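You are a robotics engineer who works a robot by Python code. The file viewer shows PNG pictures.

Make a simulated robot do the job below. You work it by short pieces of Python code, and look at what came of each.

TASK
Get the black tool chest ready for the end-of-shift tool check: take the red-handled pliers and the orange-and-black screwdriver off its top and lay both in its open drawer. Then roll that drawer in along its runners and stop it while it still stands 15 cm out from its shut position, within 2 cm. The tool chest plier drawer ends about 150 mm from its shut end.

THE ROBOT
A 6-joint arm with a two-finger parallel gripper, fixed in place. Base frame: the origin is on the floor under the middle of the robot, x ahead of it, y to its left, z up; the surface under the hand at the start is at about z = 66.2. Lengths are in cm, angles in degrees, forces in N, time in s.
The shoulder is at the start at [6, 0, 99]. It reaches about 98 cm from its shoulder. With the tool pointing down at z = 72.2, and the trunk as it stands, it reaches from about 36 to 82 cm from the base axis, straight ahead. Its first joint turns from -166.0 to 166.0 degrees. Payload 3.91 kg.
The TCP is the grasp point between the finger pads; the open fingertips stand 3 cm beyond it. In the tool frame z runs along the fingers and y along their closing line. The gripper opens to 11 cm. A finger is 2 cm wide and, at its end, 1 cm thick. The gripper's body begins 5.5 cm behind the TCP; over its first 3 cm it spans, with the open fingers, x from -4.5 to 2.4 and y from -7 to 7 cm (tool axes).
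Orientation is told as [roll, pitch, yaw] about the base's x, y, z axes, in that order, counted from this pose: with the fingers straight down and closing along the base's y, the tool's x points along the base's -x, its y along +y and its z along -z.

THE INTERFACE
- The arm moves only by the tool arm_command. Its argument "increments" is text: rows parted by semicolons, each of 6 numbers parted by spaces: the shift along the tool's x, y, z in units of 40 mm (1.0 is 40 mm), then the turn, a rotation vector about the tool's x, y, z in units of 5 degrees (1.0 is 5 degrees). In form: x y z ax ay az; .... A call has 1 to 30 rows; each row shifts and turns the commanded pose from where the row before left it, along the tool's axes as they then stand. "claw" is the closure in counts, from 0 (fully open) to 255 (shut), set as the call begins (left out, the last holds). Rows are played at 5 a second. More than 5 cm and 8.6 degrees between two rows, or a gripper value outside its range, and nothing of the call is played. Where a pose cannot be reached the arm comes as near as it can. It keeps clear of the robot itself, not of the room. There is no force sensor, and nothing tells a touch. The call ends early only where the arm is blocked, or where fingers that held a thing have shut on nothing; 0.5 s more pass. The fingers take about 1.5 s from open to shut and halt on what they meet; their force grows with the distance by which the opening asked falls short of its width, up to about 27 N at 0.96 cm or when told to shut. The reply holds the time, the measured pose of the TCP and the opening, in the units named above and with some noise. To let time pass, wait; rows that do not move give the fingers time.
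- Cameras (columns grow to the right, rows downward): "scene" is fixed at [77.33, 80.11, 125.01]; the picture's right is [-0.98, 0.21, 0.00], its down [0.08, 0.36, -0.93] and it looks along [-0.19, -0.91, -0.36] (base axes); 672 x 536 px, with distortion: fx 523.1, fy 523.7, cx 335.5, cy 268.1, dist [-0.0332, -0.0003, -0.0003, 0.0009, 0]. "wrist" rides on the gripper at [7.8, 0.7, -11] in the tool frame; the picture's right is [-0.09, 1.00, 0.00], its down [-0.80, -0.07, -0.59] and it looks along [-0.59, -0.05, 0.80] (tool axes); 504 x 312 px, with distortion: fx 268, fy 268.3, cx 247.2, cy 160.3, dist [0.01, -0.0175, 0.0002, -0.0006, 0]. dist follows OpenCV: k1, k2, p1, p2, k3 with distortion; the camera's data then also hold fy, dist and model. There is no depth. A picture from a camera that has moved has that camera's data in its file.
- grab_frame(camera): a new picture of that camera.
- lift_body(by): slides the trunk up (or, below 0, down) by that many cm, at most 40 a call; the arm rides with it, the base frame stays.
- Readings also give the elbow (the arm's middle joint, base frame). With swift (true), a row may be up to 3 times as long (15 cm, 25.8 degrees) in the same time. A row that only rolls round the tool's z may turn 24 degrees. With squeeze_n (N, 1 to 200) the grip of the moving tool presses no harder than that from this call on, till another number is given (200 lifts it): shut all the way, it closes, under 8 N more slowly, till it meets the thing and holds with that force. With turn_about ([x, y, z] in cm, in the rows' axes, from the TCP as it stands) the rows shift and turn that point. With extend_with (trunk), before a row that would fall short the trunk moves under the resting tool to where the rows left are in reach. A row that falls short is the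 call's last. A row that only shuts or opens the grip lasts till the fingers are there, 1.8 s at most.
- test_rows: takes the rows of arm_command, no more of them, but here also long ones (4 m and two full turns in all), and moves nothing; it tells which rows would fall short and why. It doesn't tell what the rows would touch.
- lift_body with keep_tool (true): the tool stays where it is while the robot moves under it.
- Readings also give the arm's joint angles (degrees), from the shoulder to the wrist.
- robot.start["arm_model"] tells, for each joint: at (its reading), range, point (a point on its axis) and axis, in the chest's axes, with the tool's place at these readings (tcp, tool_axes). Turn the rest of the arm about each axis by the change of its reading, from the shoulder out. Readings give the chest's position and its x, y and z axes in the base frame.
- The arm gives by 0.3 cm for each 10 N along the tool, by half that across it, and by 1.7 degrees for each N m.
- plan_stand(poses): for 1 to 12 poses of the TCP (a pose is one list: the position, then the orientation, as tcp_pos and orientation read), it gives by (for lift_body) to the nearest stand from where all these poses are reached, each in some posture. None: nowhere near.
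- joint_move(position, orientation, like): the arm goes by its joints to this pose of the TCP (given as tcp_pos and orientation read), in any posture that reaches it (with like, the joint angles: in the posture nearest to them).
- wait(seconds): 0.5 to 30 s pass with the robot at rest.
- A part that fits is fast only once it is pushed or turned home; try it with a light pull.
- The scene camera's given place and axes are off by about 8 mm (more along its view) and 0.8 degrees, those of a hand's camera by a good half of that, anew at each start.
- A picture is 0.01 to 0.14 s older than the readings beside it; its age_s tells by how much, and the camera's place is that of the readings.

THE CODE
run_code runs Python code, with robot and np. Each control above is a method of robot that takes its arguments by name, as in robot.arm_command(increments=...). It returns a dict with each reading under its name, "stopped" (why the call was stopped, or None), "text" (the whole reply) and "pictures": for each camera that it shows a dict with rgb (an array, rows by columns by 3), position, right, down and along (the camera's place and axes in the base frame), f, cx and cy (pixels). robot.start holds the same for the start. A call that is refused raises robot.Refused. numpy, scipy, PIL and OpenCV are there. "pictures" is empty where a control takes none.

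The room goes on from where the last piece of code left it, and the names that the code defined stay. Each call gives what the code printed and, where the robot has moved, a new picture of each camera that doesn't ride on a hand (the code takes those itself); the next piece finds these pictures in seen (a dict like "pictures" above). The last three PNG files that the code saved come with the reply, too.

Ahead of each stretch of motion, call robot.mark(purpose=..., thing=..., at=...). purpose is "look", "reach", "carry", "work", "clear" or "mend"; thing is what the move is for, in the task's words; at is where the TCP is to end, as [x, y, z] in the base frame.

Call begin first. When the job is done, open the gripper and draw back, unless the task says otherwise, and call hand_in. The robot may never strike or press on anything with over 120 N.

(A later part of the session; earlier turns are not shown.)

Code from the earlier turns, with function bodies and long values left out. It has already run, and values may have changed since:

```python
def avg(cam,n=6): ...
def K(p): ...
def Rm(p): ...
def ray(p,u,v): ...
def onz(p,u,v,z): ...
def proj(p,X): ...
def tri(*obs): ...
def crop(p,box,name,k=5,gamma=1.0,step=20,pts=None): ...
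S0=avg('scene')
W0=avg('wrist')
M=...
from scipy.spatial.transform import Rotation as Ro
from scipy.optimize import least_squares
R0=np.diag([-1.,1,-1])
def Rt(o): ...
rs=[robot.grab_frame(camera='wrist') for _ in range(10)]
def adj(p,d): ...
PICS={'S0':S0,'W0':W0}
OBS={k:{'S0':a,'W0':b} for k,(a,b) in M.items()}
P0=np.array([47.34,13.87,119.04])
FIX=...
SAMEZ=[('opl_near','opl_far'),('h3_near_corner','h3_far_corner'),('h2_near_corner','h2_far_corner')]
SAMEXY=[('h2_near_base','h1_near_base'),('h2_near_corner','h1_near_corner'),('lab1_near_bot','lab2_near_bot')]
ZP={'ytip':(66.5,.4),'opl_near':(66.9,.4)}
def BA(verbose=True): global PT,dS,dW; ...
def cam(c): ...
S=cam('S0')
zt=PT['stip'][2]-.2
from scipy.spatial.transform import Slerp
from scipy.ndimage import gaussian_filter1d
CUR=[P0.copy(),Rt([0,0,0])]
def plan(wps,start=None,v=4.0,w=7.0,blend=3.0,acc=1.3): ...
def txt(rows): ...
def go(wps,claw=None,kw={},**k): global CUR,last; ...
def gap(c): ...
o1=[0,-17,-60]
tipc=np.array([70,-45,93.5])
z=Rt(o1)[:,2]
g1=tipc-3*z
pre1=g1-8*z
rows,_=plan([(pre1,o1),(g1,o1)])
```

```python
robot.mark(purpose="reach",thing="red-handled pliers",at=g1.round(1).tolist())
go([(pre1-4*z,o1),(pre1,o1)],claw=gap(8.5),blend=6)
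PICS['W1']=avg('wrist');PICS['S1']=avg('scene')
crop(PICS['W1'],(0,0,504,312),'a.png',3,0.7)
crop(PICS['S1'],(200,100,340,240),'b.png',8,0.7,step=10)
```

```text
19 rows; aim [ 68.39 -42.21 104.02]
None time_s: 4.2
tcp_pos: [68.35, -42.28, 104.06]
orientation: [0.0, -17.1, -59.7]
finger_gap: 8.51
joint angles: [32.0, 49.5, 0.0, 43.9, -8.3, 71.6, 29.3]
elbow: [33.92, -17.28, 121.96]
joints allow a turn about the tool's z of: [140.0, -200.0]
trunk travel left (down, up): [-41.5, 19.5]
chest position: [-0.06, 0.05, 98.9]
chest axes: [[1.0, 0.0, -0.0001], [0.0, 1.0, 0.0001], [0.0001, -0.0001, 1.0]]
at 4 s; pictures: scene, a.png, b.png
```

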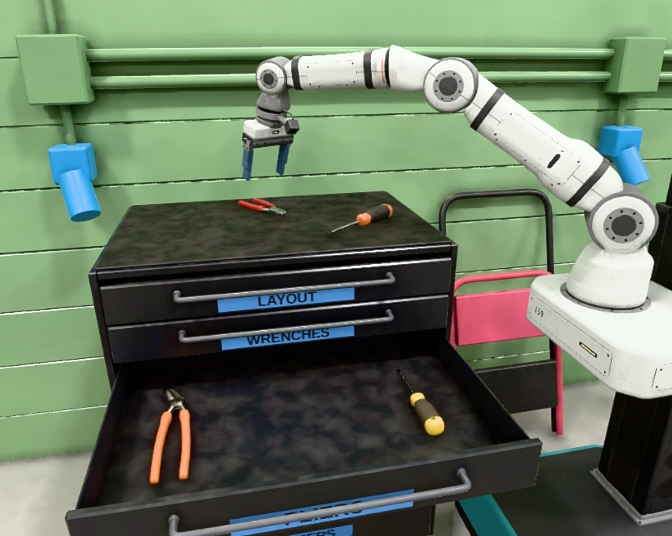

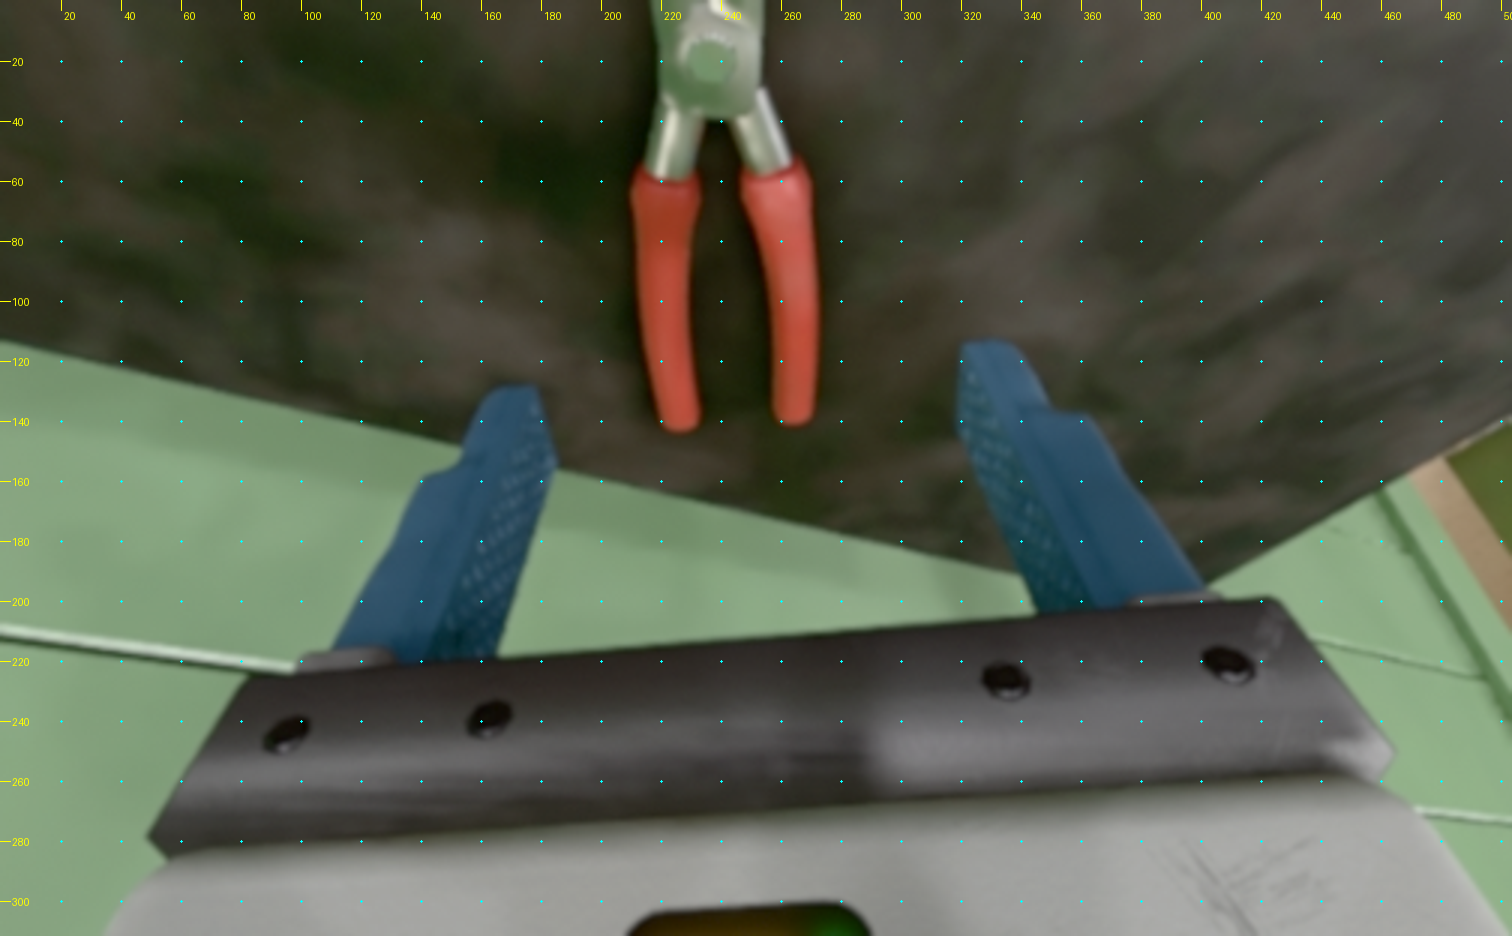

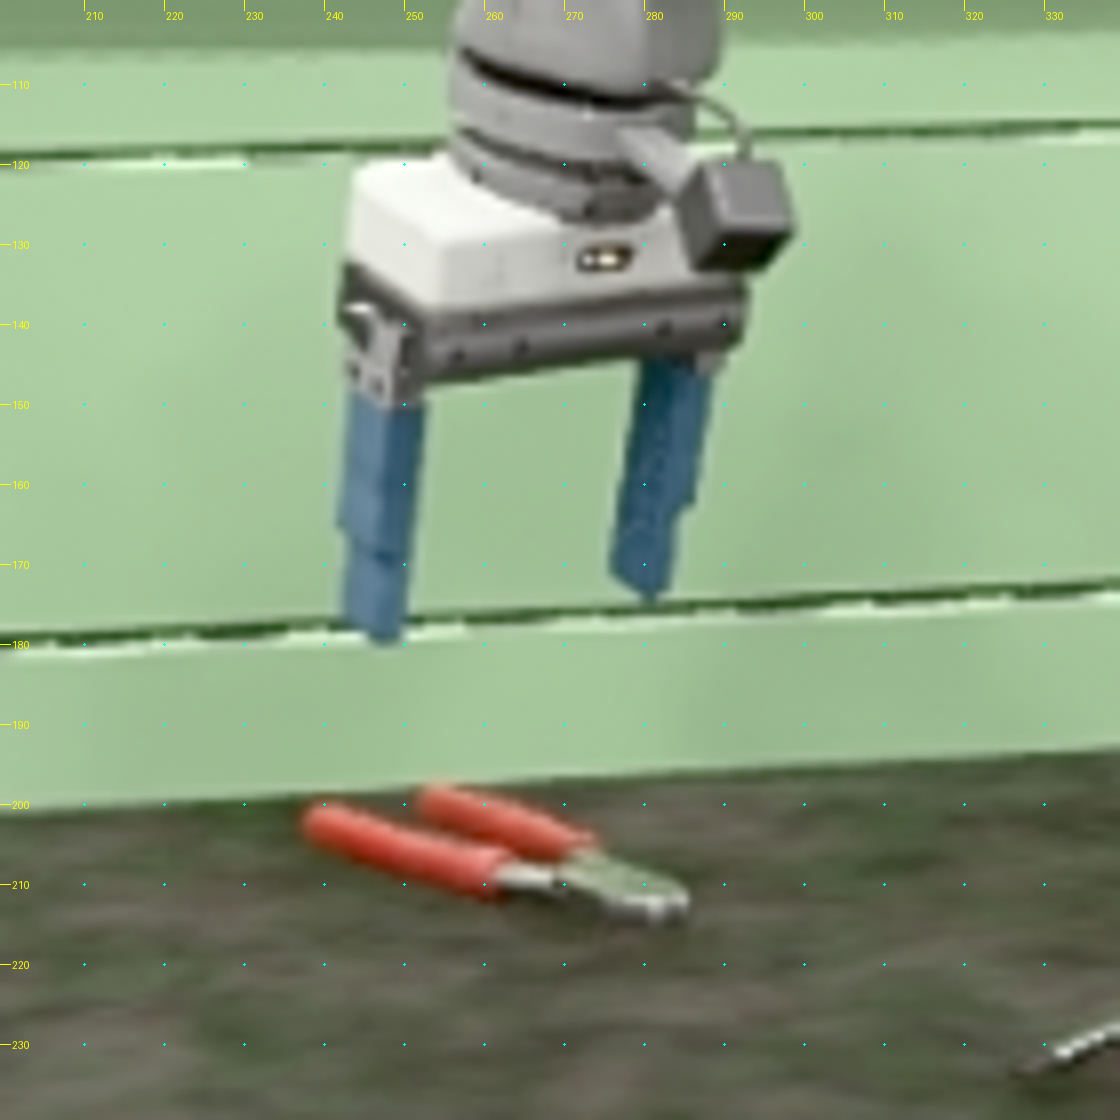

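```python
P1=np.array([68.37,-42.25,104.04]);R1=Rt([0,-17.05,-59.8])
FIX+=[('S1',P1+R1@[0,4.75,3],(246.3,178.7),.8),('S1',P1+R1@[0,-4.75,3],(279.5,173.0),.8),
 ('W1',P1+R1@[0,4.25,3],(319.3,128),1.5),('W1',P1+R1@[0,-4.25,3],(181.7,141.2),1.5)]
OBS['ph1']={'S0':(238.7,201.8),'W1':(264,139)}
OBS['ph2']={'S0':(253,199.6),'W1':(226.5,141.5)}
OBS['pc1']={'S0':(261.5,208.8),'W1':(257.5,55)}
BA()
W=cam('W1');S=cam('S0')
for n,uv in dict(j=(236,19.5),c2=(221.7,57),c1=(257.5,55),l1=(210,65),r1=(270,62),l2=(212,100),r2=(272.5,97),l3=(215,122),r3=(272,120),e1=(264,139),e2=(226.5,141.5)).items():
    X=onz(W,*uv,93.8); print(n,X.round(2),(Ro.from_euler('z',60,degrees=True).apply(X-tipc)).round(2))
for zz in (92.8,93.1,93.4): print(zz,[onz(W,*uv,zz).round(1) for uv in[(0,113),(150,148),(338,191.5)]],[onz(S,*uv,zz).round(1) for uv in [(200,201.5),(335,193.3)]])
```

```text
cost 8.924487849242677 [ 0.2  -0.2  -0.77 -0.1   0.19 -0.35] [-0.1  -0.33 -0.55 -0.44  0.05 -0.62]
ytip [46.04 -7.62 66.79] [0.6, 0.5]
yhole [46.3  12.14 69.39] [0.3, 0.4]
opl_near [87.68 14.87 66.9 ] [0.1, 0.2]
opl_far [91.96 14.93 66.9 ] [0.1, 0.2]
h3_near_corner [48.13 29.52 71.27] [0.3, 0.3]
h3_far_corner [87.56 29.69 71.29] [0.3, 0.6]
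h2_near_base [48.08 -8.9  79.74] [0.5, 0.4]
h2_near_corner [48.21 -5.84 79.9 ] [0.2, 0.8]
h2_far_corner [87.75 -5.58 79.9 ] [0.0, 0.0]
h1_near_base [48.12 -8.89 87.7 ] [0.2, 0.6]
h1_near_corner [48.26 -5.83 87.67] [0.3, 0.4]
lab1_near_bot [54.92 -9.11 82.96] [0.2, 0.4]
lab2_near_bot [54.91 -9.1  74.94] [0.2, 0.3]
stip [ 58.14 -19.84  93.26] [0.0, 0.0]
ph1 [ 74.64 -50.77  93.21] [0.7, 0.3]
ph2 [ 71.06 -52.68  93.21] [0.0, 0.0]
pc1 [ 69.52 -42.22  93.31] [0.7, 0.2]
j [ 66.84 -40.22  93.8 ] [-5.72 -0.35  0.3 ]
c2 [ 66.94 -43.2   93.8 ] [-3.09 -1.75  0.3 ]
c1 [ 69.34 -41.95  93.8 ] [-2.97  0.95  0.3 ]
l1 [ 66.36 -44.2   93.8 ] [-2.51 -2.75  0.3 ]
r1 [ 70.49 -42.09  93.8 ] [-2.28  1.88  0.3 ]
l2 [ 67.63 -47.41  93.8 ] [ 0.9  -3.26  0.3 ]
r2 [ 72.35 -45.    93.8 ] [1.17 2.03 0.3 ]
l3 [ 68.77 -49.84  93.8 ] [ 3.58 -3.48  0.3 ]
r3 [ 73.68 -47.45  93.8 ] [3.96 1.96 0.3 ]
e1 [ 74.25 -50.17  93.8 ] [6.6 1.1 0.3]
e2 [ 70.82 -52.05  93.8 ] [ 6.51 -2.81  0.3 ]
92.8 [array([ 50.2, -57.6,  92.8]), array([ 63.8, -57.4,  92.8]), array([ 90.2, -57.1,  92.8])] [array([ 84.6, -55.7,  92.8]), array([ 48.7, -56.3,  92.8])]
93.1 [array([ 50.4, -57.2,  93.1]), array([ 63.8, -57.1,  93.1]), array([ 89.8, -56.7,  93.1])] [array([ 84.5, -54.4,  93.1]), array([ 49. , -55. ,  93.1])]
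93.4 [array([ 50.6, -56.8,  93.4]), array([ 63.8, -56.7,  93.4]), array([ 89.4, -56.3,  93.4])] [array([ 84.4, -53.2,  93.4]), array([ 49.2, -53.8,  93.4])]
at 4 s; pictures: none, as the robot has not moved
```

```python
Wz=cam('W0')
for zz in (92.2,92.5,92.8,93.1): print(zz,[onz(Wz,*uv,zz).round(2)[:2] for uv in[(31,0),(72,82),(112,160)]],[onz(S,*uv,zz).round(2)[:2] for uv in [(313,251.5),(259,256),(110,266.7)]])
for n,uv in dict(j=(236,19.5),c2=(221.7,57),c1=(257.5,55),l1=(210,65),r1=(270,62),l2=(212,100),r2=(272.5,97),l3=(215,122),r3=(272,120),e1=(264,139),e2=(226.5,141.5)).items():
    X=onz(W,*uv,93.25); print(n,X.round(2),(Ro.from_euler('z',60,degrees=True).apply(X-tipc)).round(2))
X=onz(S,283,213,93.1);print(X,Ro.from_euler('z',60,degrees=True).apply(X-tipc))
```

```text
92.2 [array([ 39.69, -12.09]), array([ 50.11, -11.88]), array([ 64.13, -11.6 ])] [array([ 62.23, -12.41]), array([ 72.51, -12.21]), array([ 99.13, -12.62])]
92.5 [array([ 39.69, -11.88]), array([ 50.02, -11.68]), array([ 63.93, -11.39])] [array([ 62.36, -11.57]), array([ 72.56, -11.37]), array([ 98.94, -11.78])]
92.8 [array([ 39.68, -11.67]), array([ 49.93, -11.47]), array([ 63.73, -11.19])] [array([ 62.5 , -10.73]), array([ 72.6 , -10.53]), array([ 98.74, -10.94])]
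93.1 [array([ 39.67, -11.46]), array([ 49.84, -11.26]), array([ 63.53, -10.98])] [array([62.64, -9.89]), array([72.64, -9.7 ]), array([ 98.54, -10.1 ])]
j [ 66.94 -40.45  93.25] [-5.47 -0.37 -0.25]
c2 [ 67.05 -43.52  93.25] [-2.75 -1.81 -0.25]
c1 [ 69.52 -42.24  93.25] [-2.63  0.96 -0.25]
l1 [ 66.45 -44.55  93.25] [-2.16 -2.85 -0.25]
r1 [ 70.7  -42.38  93.25] [-1.92  1.92 -0.25]
l2 [ 67.76 -47.86  93.25] [ 1.36 -3.37 -0.25]
r2 [ 72.62 -45.38  93.25] [ 1.64  2.08 -0.25]
l3 [ 68.94 -50.37  93.25] [ 4.12 -3.6  -0.25]
r3 [ 73.99 -47.9   93.25] [ 4.51  2.   -0.25]
e1 [ 74.58 -50.71  93.25] [ 7.23  1.11 -0.25]
e2 [ 71.05 -52.64  93.25] [ 7.14 -2.91 -0.25]
[ 64.97306179 -38.23167295  93.1       ] [-8.37501227 -0.96929266 -0.4       ]
at 4 s; pictures: none, as the robot has not moved
```

```python
ZT=92.55
o1=[0,-17,-62.5]; z=Rt(o1)[:,2]
t1=tipc+Ro.from_euler('z',-60,degrees=True).apply([-0.9,-0.52,0]); t1[2]=ZT+0.45
g1=t1-3*z
robot.mark(purpose="reach",thing="red-handled pliers",at=g1.round(1).tolist())
go([(g1,o1)],v=2.5,acc=0.9)
r=robot.arm_command(increments="0 0 0 0 0 0",claw=255);print(r['text'])
PICS['W2']=avg('wrist');s=avg('scene')
crop(PICS['W2'],(0,0,504,312),'a.png',2,0.7)
crop(s,(200,120,340,240),'b.png',7,0.7,step=10)
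```

```text
7 rows; aim [ 68.69 -43.7   95.87]
None time_s: 6.0
tcp_pos: [68.8, -43.77, 96.04]
orientation: [-0.2, -16.8, -62.2]
finger_gap: 8.51
joint angles: [32.6, 53.4, 0.0, 48.8, -9.5, 63.4, 32.8]
elbow: [34.67, -18.7, 119.75]
joints allow a turn about the tool's z of: [140.0, -200.0]
trunk travel left (down, up): [-41.5, 19.5]
chest position: [-0.04, 0.05, 98.89]
chest axes: [[1.0, 0.0, -0.0003], [0.0, 1.0, 0.0001], [0.0003, -0.0001, 1.0]]
time_s: 8.4
tcp_pos: [68.76, -43.8, 96.08]
orientation: [0.0, -17.1, -62.4]
finger_gap: 4.94
joint angles: [32.7, 53.1, 0.0, 49.3, -9.3, 62.9, 32.8]
elbow: [35.05, -18.65, 120.1]
joints allow a turn about the tool's z of: [140.0, -200.0]
trunk travel left (down, up): [-41.5, 19.5]
chest position: [-0.04, 0.04, 98.89]
chest axes: [[1.0, 0.0, -0.0003], [0.0, 1.0, 0.0001], [0.0003, -0.0001, 1.0]]
at 8 s; pictures: scene, a.png, b.png
```

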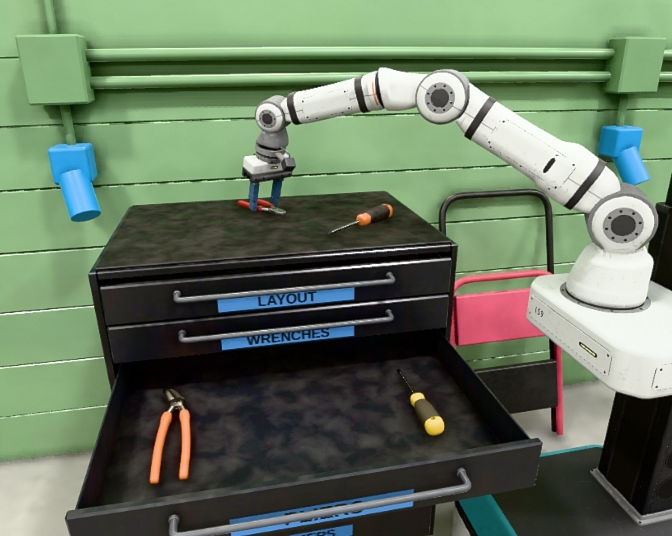

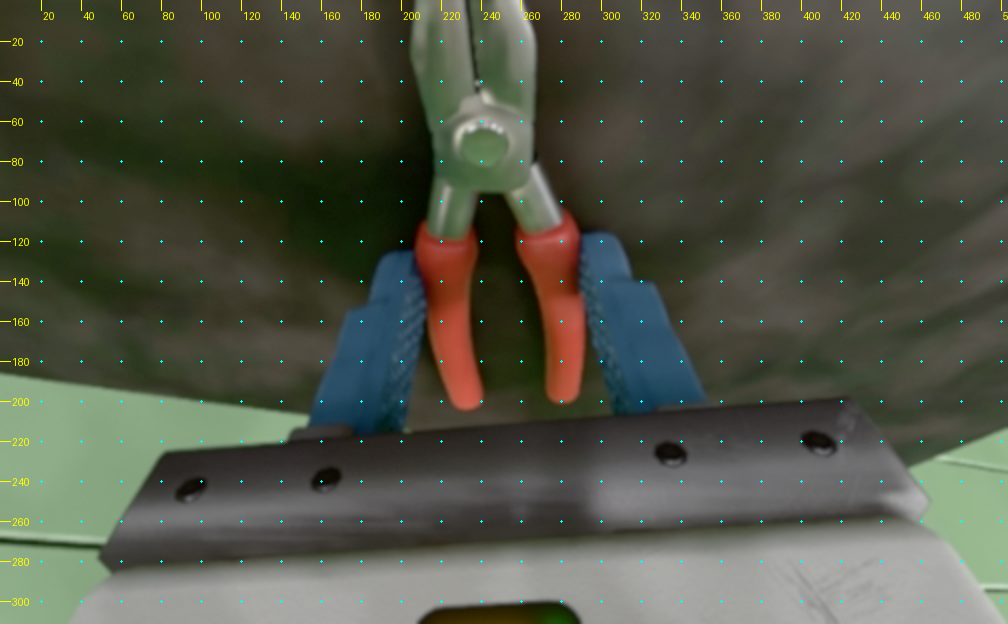

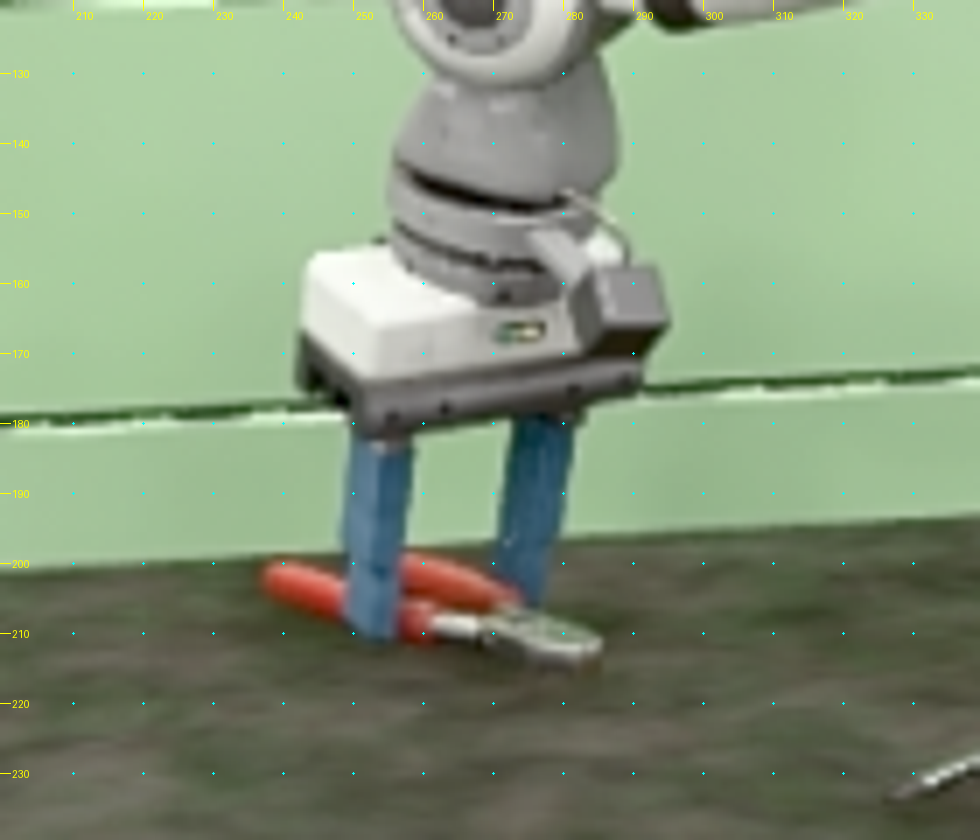

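```python
ZT=92.9
o2=[0,-17,-75]; pl=np.array([75.5,9.5,69.5])
wps=[(g1+[0,1,9],o1),([75,9.5,103.5],o2),(pl+[0,0,4],o2)]
rows,ps=plan(wps+[(pl,o2)],blend=6);print(len(rows),robot.test_rows(increments=txt(rows))['text'])
print(np.array([p for p,_ in ps]).round(1).tolist())
```

```text
27 every row is in reach
[[68.7, -43.7, 95.9], [68.7, -43.6, 96.7], [68.7, -43.4, 98.7], [68.7, -42.8, 101.8], [68.9, -40.9, 104.1], [69.3, -37.6, 104.7], [69.8, -33.7, 104.6], [70.3, -29.8, 104.5], [70.7, -25.8, 104.4], [71.2, -21.9, 104.3], [71.7, -18.0, 104.2], [72.2, -14.0, 104.1], [72.6, -10.1, 104.0], [73.1, -6.2, 103.9], [73.6, -2.3, 103.8], [74.1, 1.7, 103.7], [74.5, 5.5, 103.5], [74.9, 8.3, 102.3], [75.1, 9.4, 99.4], [75.1, 9.5, 95.5], [75.2, 9.5, 91.6], [75.3, 9.5, 87.6], [75.3, 9.5, 83.7], [75.4, 9.5, 79.7], [75.5, 9.5, 75.7], [75.5, 9.5, 72.4], [75.5, 9.5, 70.3], [75.5, 9.5, 69.5]]
at 8 s; pictures: scene
```

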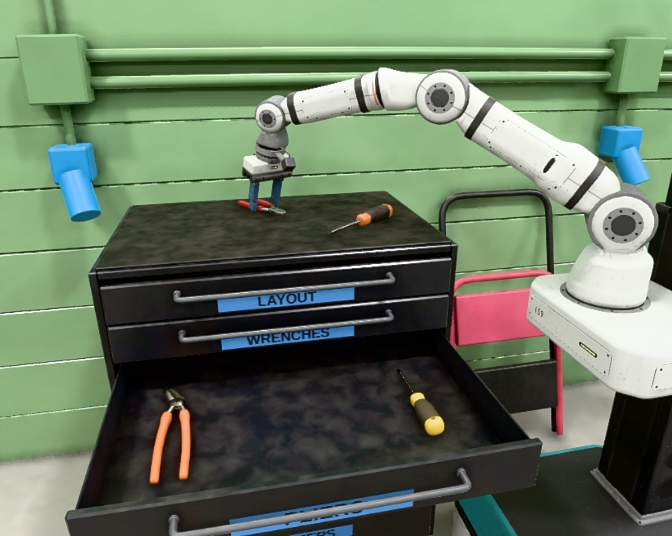

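```python
robot.mark(purpose="carry",thing="red-handled pliers",at=pl.round(1).tolist())
go([(g1+[0,1,9],o1),([75,9,104],o2),(pl+[0,0,3],o2)],blend=9,acc=1.1)
PICS['W3']=avg('wrist');PICS['S3']=avg('scene')
crop(PICS['W3'],(0,0,504,312),'a.png',2,0.7)
crop(PICS['S3'],(190,350,330,490),'b.png',7,0.7,step=10)
```

```text
27 rows; aim [75.5  9.5 72.5]
None time_s: 14.2
tcp_pos: [75.43, 9.71, 72.64]
orientation: [-0.2, -17.0, -74.7]
finger_gap: 4.94
joint angles: [-12.9, 65.7, 0.0, 62.0, -21.3, 53.6, 100.6]
elbow: [43.17, 8.59, 111.97]
joints allow a turn about the tool's z of: [70.0, -270.0]
trunk travel left (down, up): [-41.5, 19.5]
chest position: [-0.02, 0.06, 98.89]
chest axes: [[1.0, 0.0, -0.0006], [0.0, 1.0, -0.0001], [0.0006, 0.0001, 1.0]]
at 14 s; pictures: scene, a.png, b.png
```

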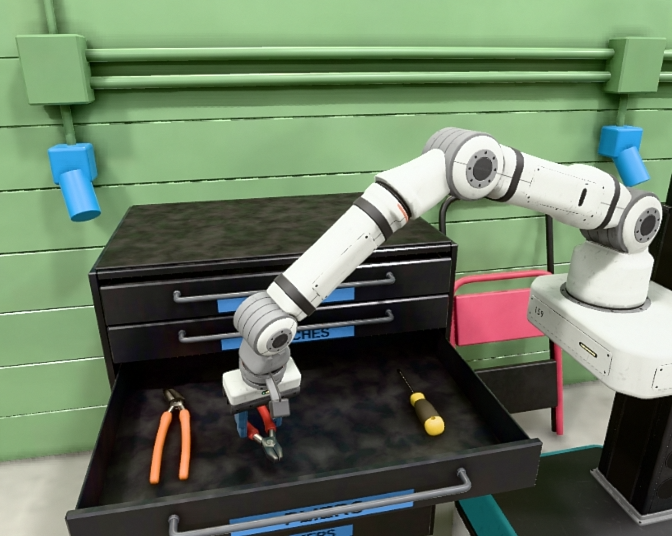

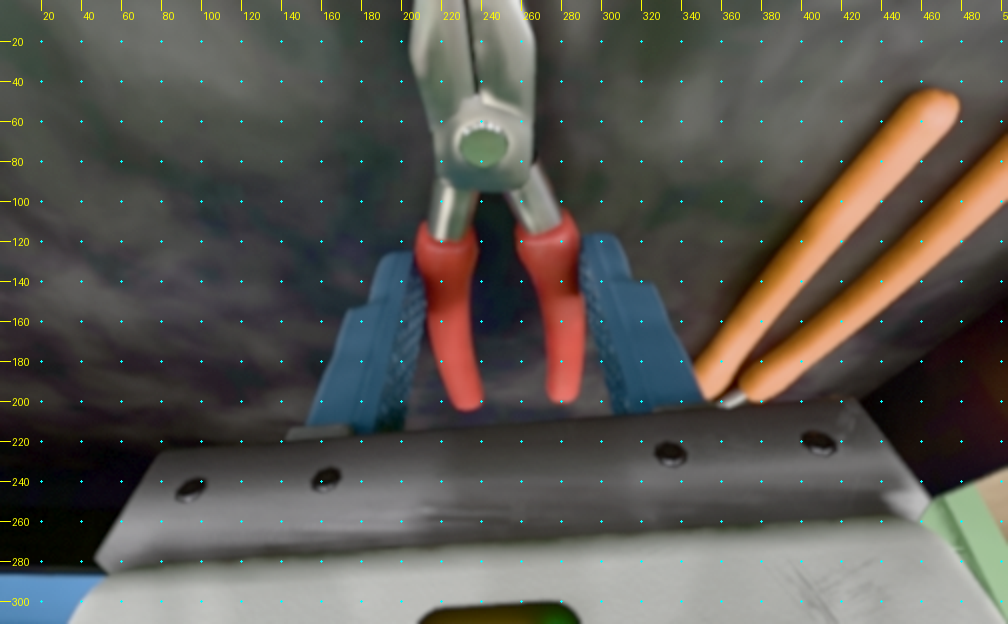

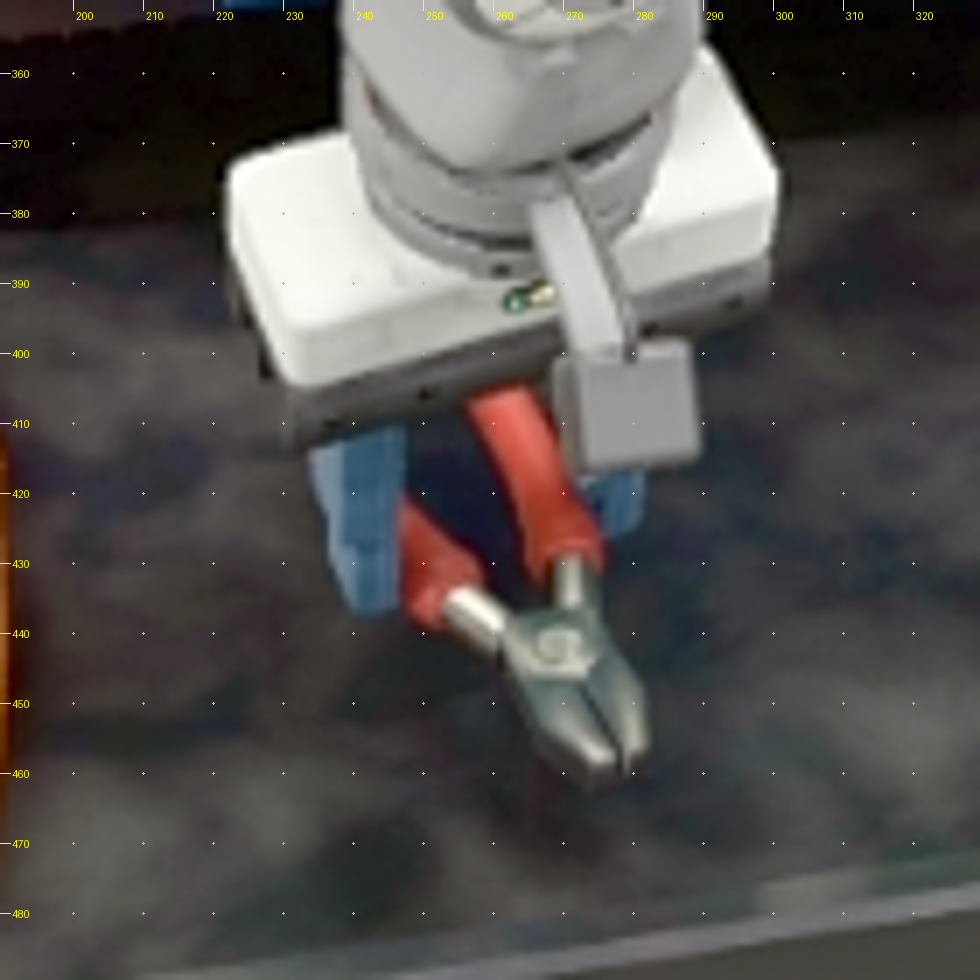

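```python
Rc=Rm(W0)@R0; tc=R0.T@(W0['position']-P0)
def tcp_of(p):
    R=Ro.from_matrix(Rm(p).T@Rc).as_matrix(); return p['position']-R@tc, R
def show(p):
    a,R=tcp_of(p); print(a.round(2),Ro.from_matrix(R@R0).as_euler('xyz',degrees=True).round(2))
for k in('W1','W2','W3'): show(PICS[k])
OBS['opl_near']['W3']=(470,50)
OBS['rivet']={'S3':(269.3,441.5),'W3':(240.5,72)}
P3,R3=tcp_of(PICS['W3'])
FIX+=[('S3',P3+R3@[.9,2.97,3],(243,436.7),.8),('S3',P3+R3@[.9,-2.97,3],(277,425.8),.8)]
ZP={'ph1':(93.45,.15),'ph2':(93.45,.15)}
BA()
```

```text
[ 68.53 -42.33 103.92] [-2.000e-02 -1.698e+01 -5.965e+01]
[ 68.89 -43.85  96.1 ] [  0.14 -17.02 -62.32]
[75.47  9.76 72.64] [ -0.23 -16.91 -74.71]
cost 9.798603441056141 [-0.03 -0.1  -1.07 -0.13  0.08 -0.44] [-0.09 -0.35 -0.57 -0.38  0.08 -0.7 ]
ytip [46.07 -7.55 66.82] [0.4, 0.4]
yhole [46.36 12.15 69.22] [0.4, 0.4]
opl_near [87.9  14.71 66.73] [0.4, 0.4, 0.2]
opl_far [92.2  14.86 66.73] [0.1, 0.2]
h3_near_corner [48.22 29.6  71.11] [0.3, 0.3]
h3_far_corner [87.81 29.68 71.13] [0.4, 0.7]
h2_near_base [48.09 -8.93 79.64] [0.5, 0.4]
h2_near_corner [48.23 -5.86 79.81] [0.2, 0.8]
h2_far_corner [87.91 -5.68 79.81] [0.0, 0.0]
h1_near_base [48.13 -8.92 87.63] [0.2, 0.6]
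h1_near_corner [48.27 -5.85 87.59] [0.3, 0.4]
lab1_near_bot [54.95 -9.15 82.87] [0.2, 0.4]
lab2_near_bot [54.94 -9.14 74.83] [0.2, 0.2]
stip [ 58.14 -19.9   93.22] [0.1, 0.1]
ph1 [ 74.55 -50.59  93.41] [0.9, 0.4]
ph2 [ 70.99 -52.47  93.41] [0.5, 0.1]
pc1 [ 69.51 -42.19  93.35] [0.8, 0.2]
rivet [74.31 13.71 70.48] [0.2, 0.1]
at 14 s; pictures: none, as the robot has not moved
```

```python
pl[2]=69.3
go([(pl,o2)],v=1.5,acc=0.6)
robot.mark(purpose="clear",thing="red-handled pliers",at=pl.round(1).tolist())
r=robot.arm_command(increments="0 0 0 0 0 0",claw=gap(7.5));print(r['text'])
w=avg('wrist');show(w);crop(w,(0,0,504,312),'a.png',2,0.7)
S=cam('S0')
a=onz(S,387,209.8,ZT+1.55);b=onz(S,362,219,ZT+1.25);print(a,b,PT['stip'],np.degrees(np.arctan2(*(PT['stip']-a)[1::-1])))
o3=[0,0,-148]; g2=(a+b)/2; g2[2]=ZT+3.3
wps=[(pl+[-1,1,10],o2),([67,7,105],[0,-10,-100]),(g2+[0,0,11],o3),(g2+[0,0,8],o3)]
rows,ps=plan(wps,blend=9);print(len(rows),robot.test_rows(increments=txt(rows))['text'])
print(np.array([p for p,_ in ps]).round(1).tolist())
```

```text
5 rows; aim [75.5  9.5 69.3]
None time_s: 15.4
tcp_pos: [75.39, 9.44, 69.64]
orientation: [-0.1, -17.0, -74.8]
finger_gap: 4.94
joint angles: [-12.7, 68.7, 0.0, 60.9, -22.0, 51.9, 101.4]
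elbow: [43.7, 8.3, 109.99]
joints allow a turn about the tool's z of: [70.0, -270.0]
trunk travel left (down, up): [-41.5, 19.5]
chest position: [-0.07, 0.05, 98.91]
chest axes: [[1.0, 0.0, 0.0001], [0.0, 1.0, 0.0], [-0.0001, 0.0, 1.0]]
time_s: 16.4
tcp_pos: [75.42, 9.35, 69.55]
orientation: [-0.1, -17.0, -74.8]
finger_gap: 7.51
joint angles: [-12.7, 68.9, 0.0, 60.8, -22.0, 51.7, 101.4]
elbow: [43.55, 8.45, 109.93]
joints allow a turn about the tool's z of: [70.0, -270.0]
trunk travel left (down, up): [-41.5, 19.5]
chest position: [-0.05, 0.05, 98.89]
chest axes: [[1.0, 0.0, -0.0002], [0.0, 1.0, 0.0], [0.0002, 0.0, 1.0]]
[75.48  9.42 69.46] [ -0.18 -17.08 -74.86]
[ 41.93651454 -30.45170331  94.45      ] [ 49.17910274 -25.40195899  94.15      ] [ 58.13889064 -19.89926578  93.21847493] 33.07577599005097
24 every row is in reach
[[75.5, 9.5, 69.3], [75.4, 9.6, 70.1], [75.2, 9.7, 72.0], [74.8, 10.0, 75.1], [74.2, 10.1, 78.9], [73.4, 9.9, 82.6], [72.4, 9.5, 86.3], [71.4, 9.0, 90.0], [70.3, 8.5, 93.6], [69.2, 8.0, 97.2], [68.1, 7.2, 100.6], [66.7, 5.9, 103.2], [65.0, 3.6, 104.7], [63.1, 0.7, 105.3], [61.2, -2.5, 105.6], [59.1, -5.8, 105.8], [57.1, -9.1, 106.0], [55.1, -12.4, 106.2], [53.1, -15.6, 106.4], [51.1, -18.9, 106.6], [49.1, -22.1, 106.7], [47.4, -24.9, 106.3], [46.3, -26.7, 105.4], [45.8, -27.6, 104.6], [45.6, -27.9, 104.2]]
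at 16 s; pictures: scene, a.png
```

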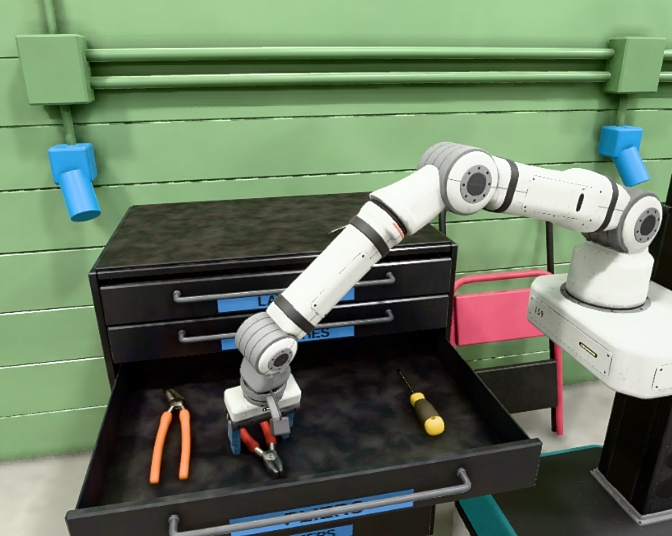

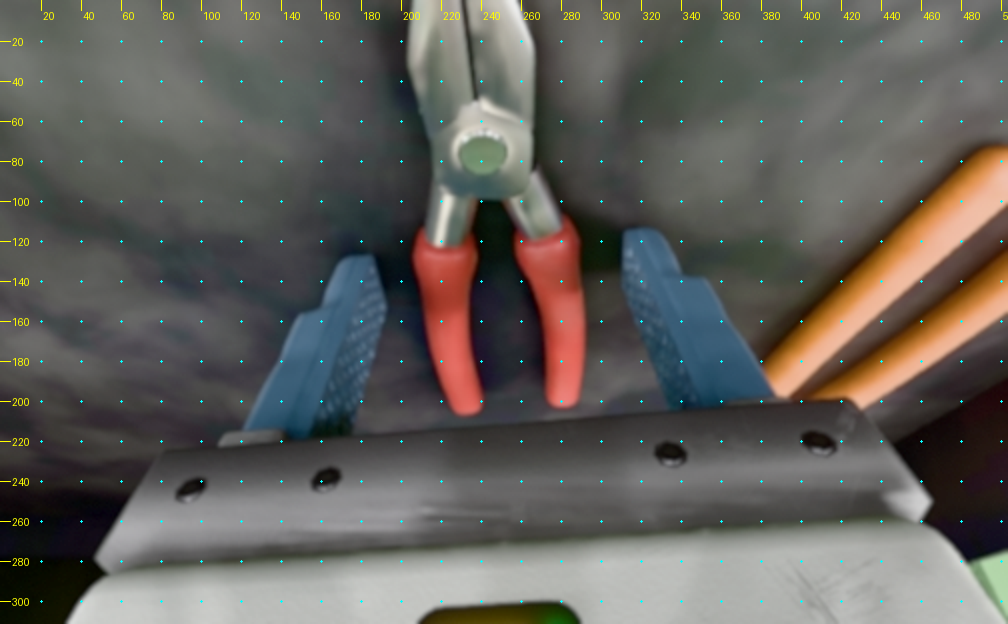

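```python
o3=[0,0,-147]
robot.mark(purpose="reach",thing="orange-and-black screwdriver",at=g2.round(1).tolist())
CUR=[np.array([75.45,9.4,69.5]),Rt([-.1,-17,-74.85])]
go([(pl+[-.5,1,10],o2),([67,7,105],[0,-10,-100]),(g2+[1,1,10],o3),(g2+[0.4,0.3,7],o3)],blend=9,acc=1.1)
PICS['W4']=avg('wrist');PICS['S4']=avg('scene');show(PICS['W4'])
crop(PICS['W4'],(0,0,504,312),'a.png',3,0.7)
crop(PICS['S4'],(300,110,440,250),'b.png',8,0.7,step=10)
```

```text
24 rows; aim [ 45.96 -27.63 103.2 ]
None time_s: 21.7
tcp_pos: [45.83, -27.51, 102.99]
orientation: [0.0, 0.0, -146.9]
finger_gap: 7.51
joint angles: [34.5, 14.5, 0.0, 102.1, 0.0, 63.4, 112.4]
elbow: [17.07, -7.7, 136.69]
joints allow a turn about the tool's z of: [60.0, -280.0]
trunk travel left (down, up): [-41.5, 19.5]
chest position: [-0.06, 0.05, 98.89]
chest axes: [[1.0, 0.0, -0.0001], [0.0, 1.0, 0.0], [0.0001, 0.0, 1.0]]
[ 46.05 -27.51 103.08] [-5.0000e-02  1.4000e-01 -1.4694e+02]
at 22 s; pictures: scene, a.png, b.png
```

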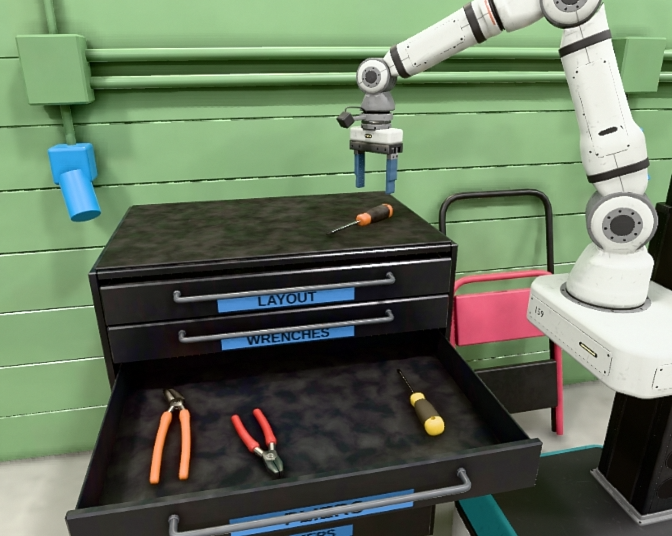

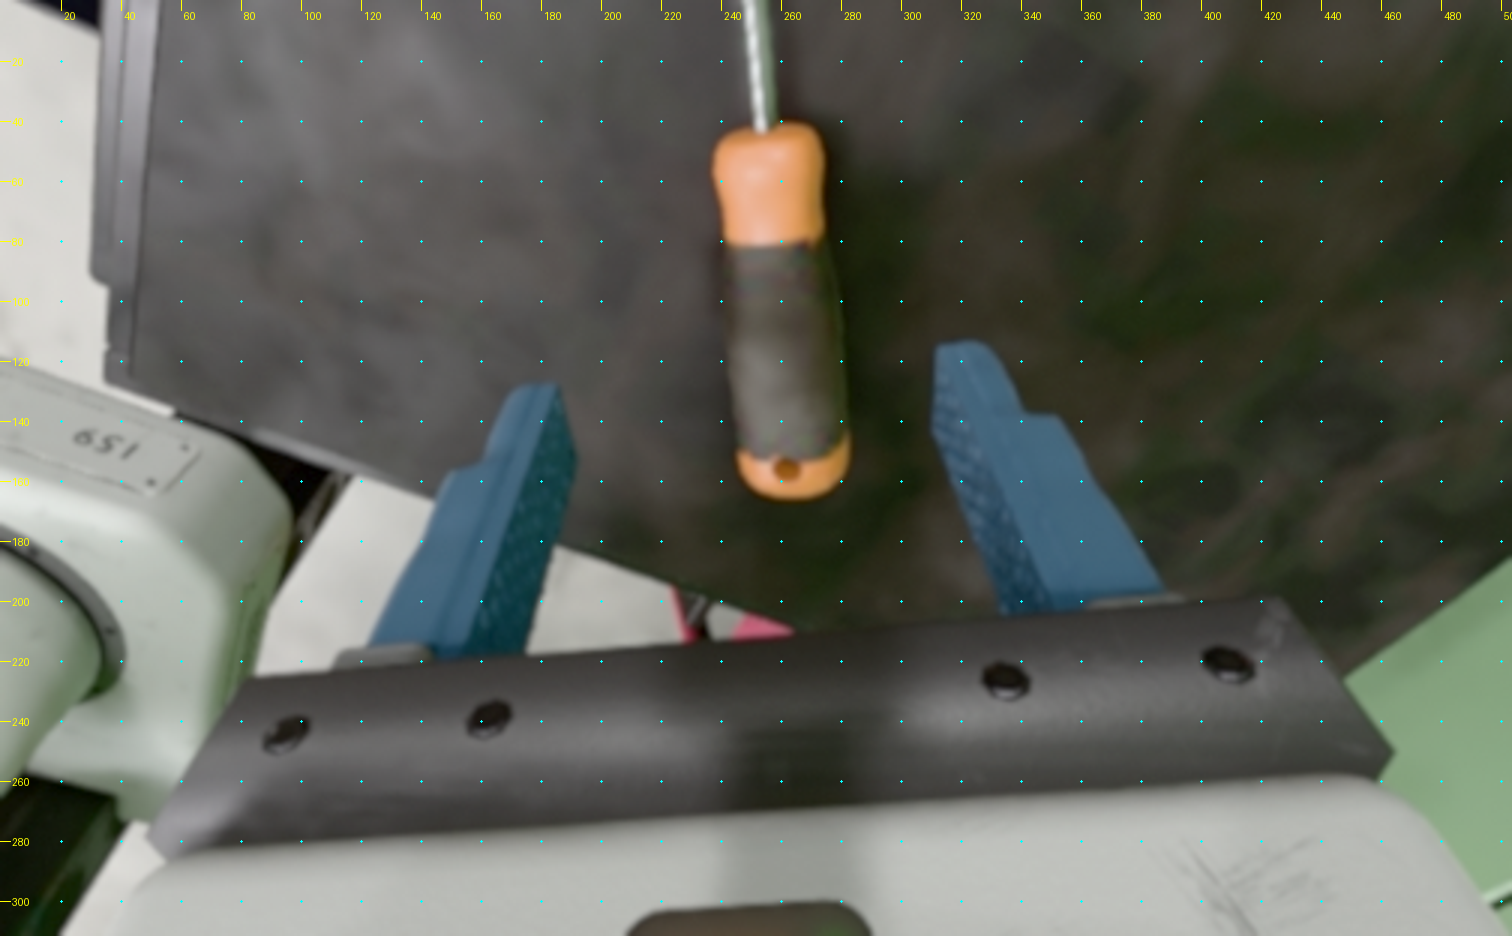

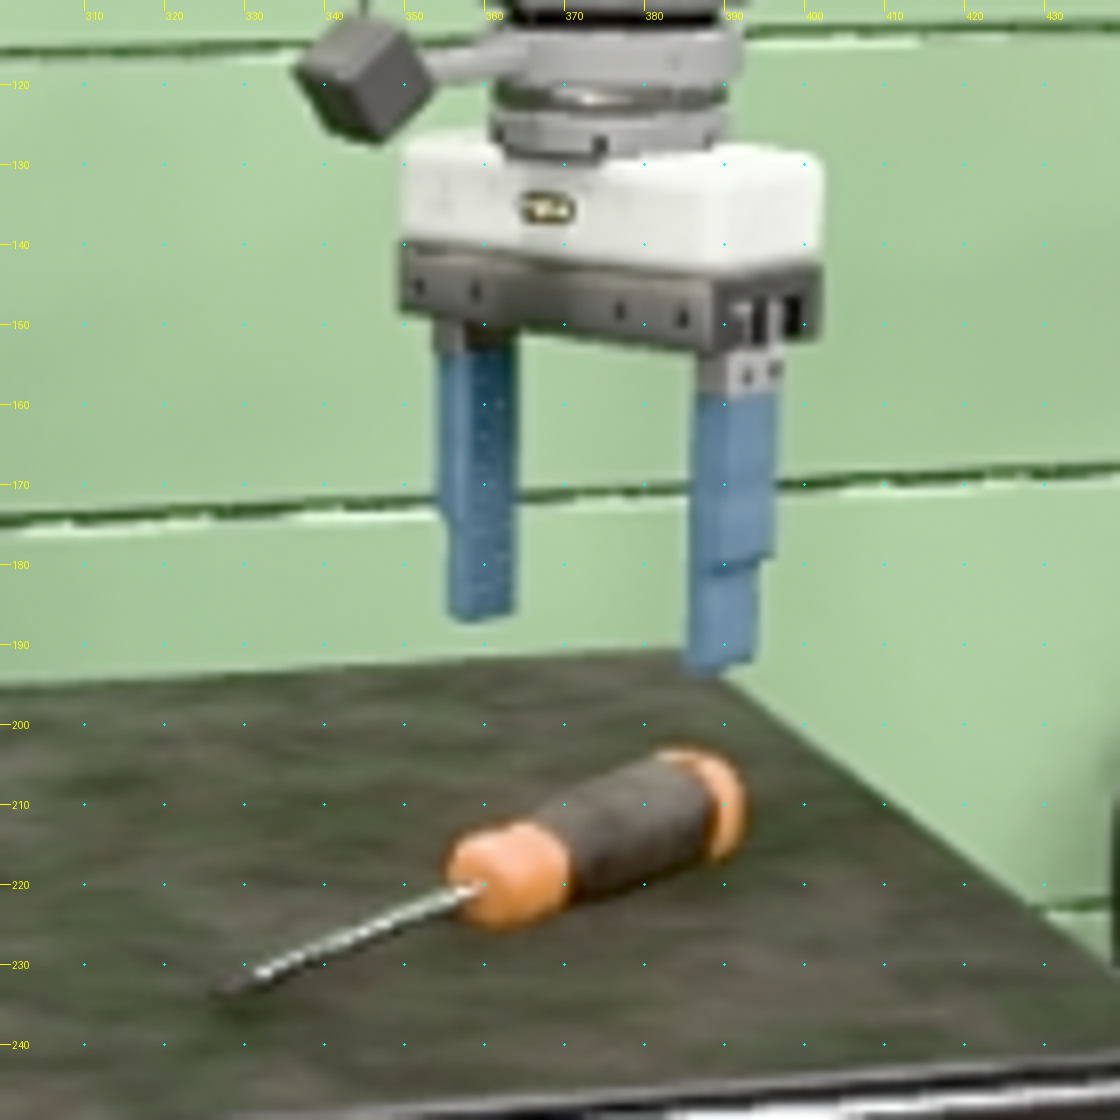

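```python
OBS['sbase']={'S4':(359.3,220.3),'W4':(254,43)}
P4=np.array([45.93,-27.51,103.05]);R4=Rt([0,0.05,-146.9])
FIX+=[('S4',P4+R4@[0,4.25,3],(359.7,186.5),.8),('S4',P4+R4@[0,-4.25,3],(389.3,192.8),.8)]
BA(False);print(dS,dW,PT['sbase'],PT['stip'])
W=cam('W4');Pw,Rw=tcp_of(PICS['W4'])
for n,(u,v,h) in dict(s0=(251.5,0,1.0),sb=(254,43,1.2),f=(255.7,58,1.3),n=(257.5,80,1.35),m=(261.5,120,1.5),e=(264,150,1.6),l=(242,120,1.5),r=(281,120,1.5)).items():
    X=onz(W,u,v,ZT+h);print(n,X.round(2),(Rw.T@(X-Pw)).round(2))
```

```text
[-0.04359213 -0.08072546 -1.07494917 -0.14960749  0.07387241 -0.43377329] [-0.09217794 -0.3501577  -0.57018287 -0.38223829  0.07509072 -0.69035638] [ 49.64762519 -26.00689252  93.72487335] [ 58.13812419 -19.89055725  93.22967192]
s0 [ 51.94 -24.59  93.9 ] [6.51 0.77 9.2 ]
sb [ 49.72 -25.96  94.1 ] [3.9  0.71 8.99]
f [ 48.89 -26.54  94.2 ] [2.89 0.74 8.89]
n [ 47.54 -27.43  94.25] [1.28 0.75 8.83]
m [ 44.79 -29.31  94.4 ] [-2.06  0.82  8.68]
e [ 42.33 -30.93  94.5 ] [-5.01  0.84  8.57]
l [ 44.04 -27.87  94.4 ] [-1.9  -0.79  8.68]
r [ 45.53 -30.75  94.4 ] [-2.22  2.43  8.67]
at 22 s; pictures: none, as the robot has not moved
```

```python
g2=np.array([45.62,-28.72,96.25])
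robot.mark(purpose="reach",thing="orange-and-black screwdriver",at=g2.round(1).tolist())
CUR=[P4,R4]
go([(g2+[0,0,3],o3),(g2,o3)],v=2.5,acc=0.9,claw=gap(6))
r=robot.arm_command(increments="0 0 0 0 0 0",claw=255);print(r['text'])
PICS['W5']=avg('wrist');show(PICS['W5'])
crop(PICS['W5'],(0,0,504,312),'a.png',2,0.7)
o4=[0,0,-98]; p2=np.array([60,5.5,69.55])
wps=[(g2+[0.3,1,9],o3),([59.5,5.5,104.5],[0,0,-105]),(p2+[0,0,15],o4),(p2+[0,0,2.5],o4)]
rows,ps=plan(wps+[(p2,o4)],blend=9);print(len(rows),robot.test_rows(increments=txt(rows))['text'])
print(np.array([p for p,_ in ps]).round(1).tolist())
S=cam('S0');print([onz(S,*uv,74).round(1) for uv in [(300,474),(300,481)]])
```

```text
6 rows; aim [ 45.62 -28.72  96.25]
None time_s: 23.3
tcp_pos: [45.54, -28.83, 96.29]
orientation: [0.0, 0.0, -146.9]
finger_gap: 6.0
joint angles: [36.2, 19.3, 0.0, 106.5, 0.0, 54.2, 110.8]
elbow: [19.56, -10.01, 135.37]
joints allow a turn about the tool's z of: [60.0, -280.0]
trunk travel left (down, up): [-41.5, 19.5]
chest position: [-0.06, 0.05, 98.89]
chest axes: [[1.0, 0.0, -0.0001], [0.0, 1.0, 0.0], [0.0001, 0.0, 1.0]]
time_s: 24.9
tcp_pos: [45.55, -28.83, 96.28]
orientation: [0.1, 0.1, -147.3]
finger_gap: 3.28
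joint angles: [36.1, 19.3, 0.0, 106.5, 0.0, 54.2, 111.1]
elbow: [19.56, -10.01, 135.37]
joints allow a turn about the tool's z of: [60.0, -280.0]
trunk travel left (down, up): [-41.5, 19.5]
chest position: [-0.07, 0.06, 98.9]
chest axes: [[1.0, 0.0, 0.0], [0.0, 1.0, -0.0001], [0.0, 0.0001, 1.0]]
[ 45.64 -29.02  96.33] [ 7.0000e-02  1.0000e-01 -1.4715e+02]
23 every row is in reach
[[45.6, -28.7, 96.2], [45.7, -28.6, 97.0], [45.8, -28.3, 98.9], [46.1, -27.4, 101.7], [46.8, -25.6, 103.9], [48.0, -22.8, 104.8], [49.4, -19.3, 105.0], [50.9, -15.7, 105.0], [52.4, -12.0, 104.9], [53.9, -8.3, 104.8], [55.4, -4.6, 104.7], [56.8, -1.1, 104.5], [58.1, 2.1, 103.9], [59.0, 4.2, 102.2], [59.5, 5.2, 99.3], [59.7, 5.5, 95.6], [59.8, 5.5, 91.6], [59.9, 5.5, 87.7], [60.0, 5.5, 83.7], [60.0, 5.5, 79.7], [60.0, 5.5, 75.8], [60.0, 5.5, 72.4], [60.0, 5.5, 70.4], [60.0, 5.5, 69.6]]
[array([71.1, 25.6, 74. ]), array([71.2, 26.8, 74. ])]
at 25 s; pictures: scene, a.png
```

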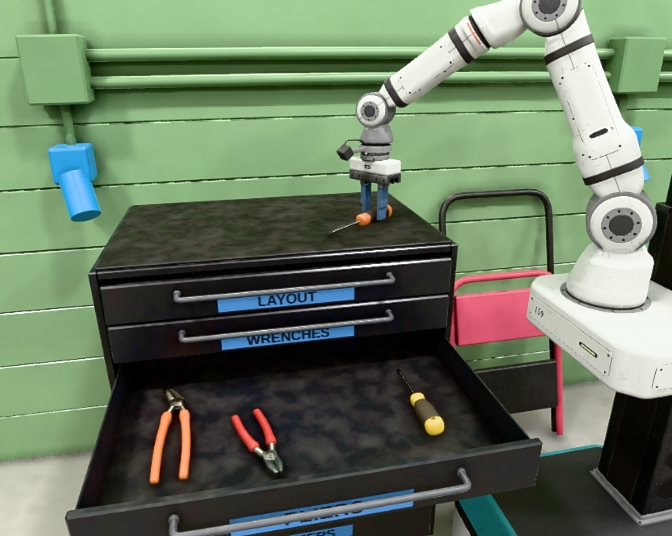

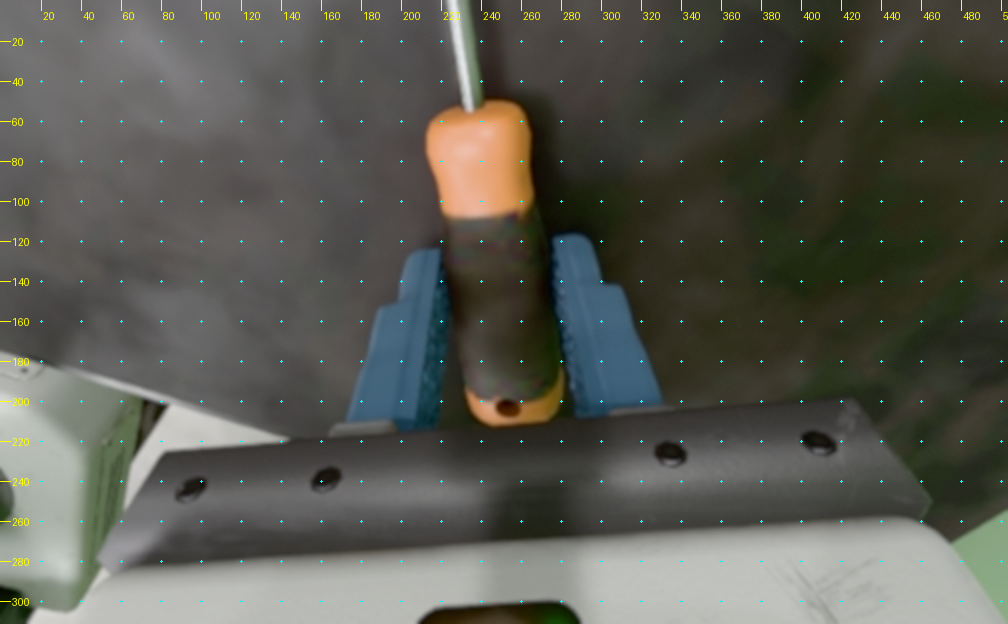

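```python
p2=np.array([60,6.0,69.6])
robot.mark(purpose="carry",thing="orange-and-black screwdriver",at=p2.round(1).tolist())
CUR=[np.array([45.56,-28.85,96.29]),Rt([0.05,0.05,-147.15])]
go([(g2+[0.3,1,9],o3),([59.5,6,104.5],[0,0,-105]),(p2+[0,0,15],o4),(p2+[0,0,2.5],o4)],blend=9,acc=1.1)
PICS['W6']=avg('wrist');PICS['S6']=avg('scene');show(PICS['W6'])
crop(PICS['W6'],(0,0,504,312),'a.png',2,0.7)
crop(PICS['S6'],(280,330,440,490),'b.png',6,0.7,step=10)
```

```text
23 rows; aim [60.   6.  72.1]
None time_s: 29.9
tcp_pos: [59.97, 6.0, 72.04]
orientation: [0.0, -0.3, -98.1]
finger_gap: 3.28
joint angles: [-6.4, 48.4, 0.0, 101.3, -0.5, 30.3, 105.0]
elbow: [38.25, 3.53, 122.29]
joints allow a turn about the tool's z of: [60.0, -270.0]
trunk travel left (down, up): [-41.5, 19.5]
chest position: [-0.05, 0.05, 98.9]
chest axes: [[1.0, 0.0, -0.0002], [0.0, 1.0, 0.0], [0.0002, 0.0, 1.0]]
[60.15  5.87 72.1 ] [-2.000e-02 -7.000e-02 -9.818e+01]
at 30 s; pictures: scene, a.png, b.png
```

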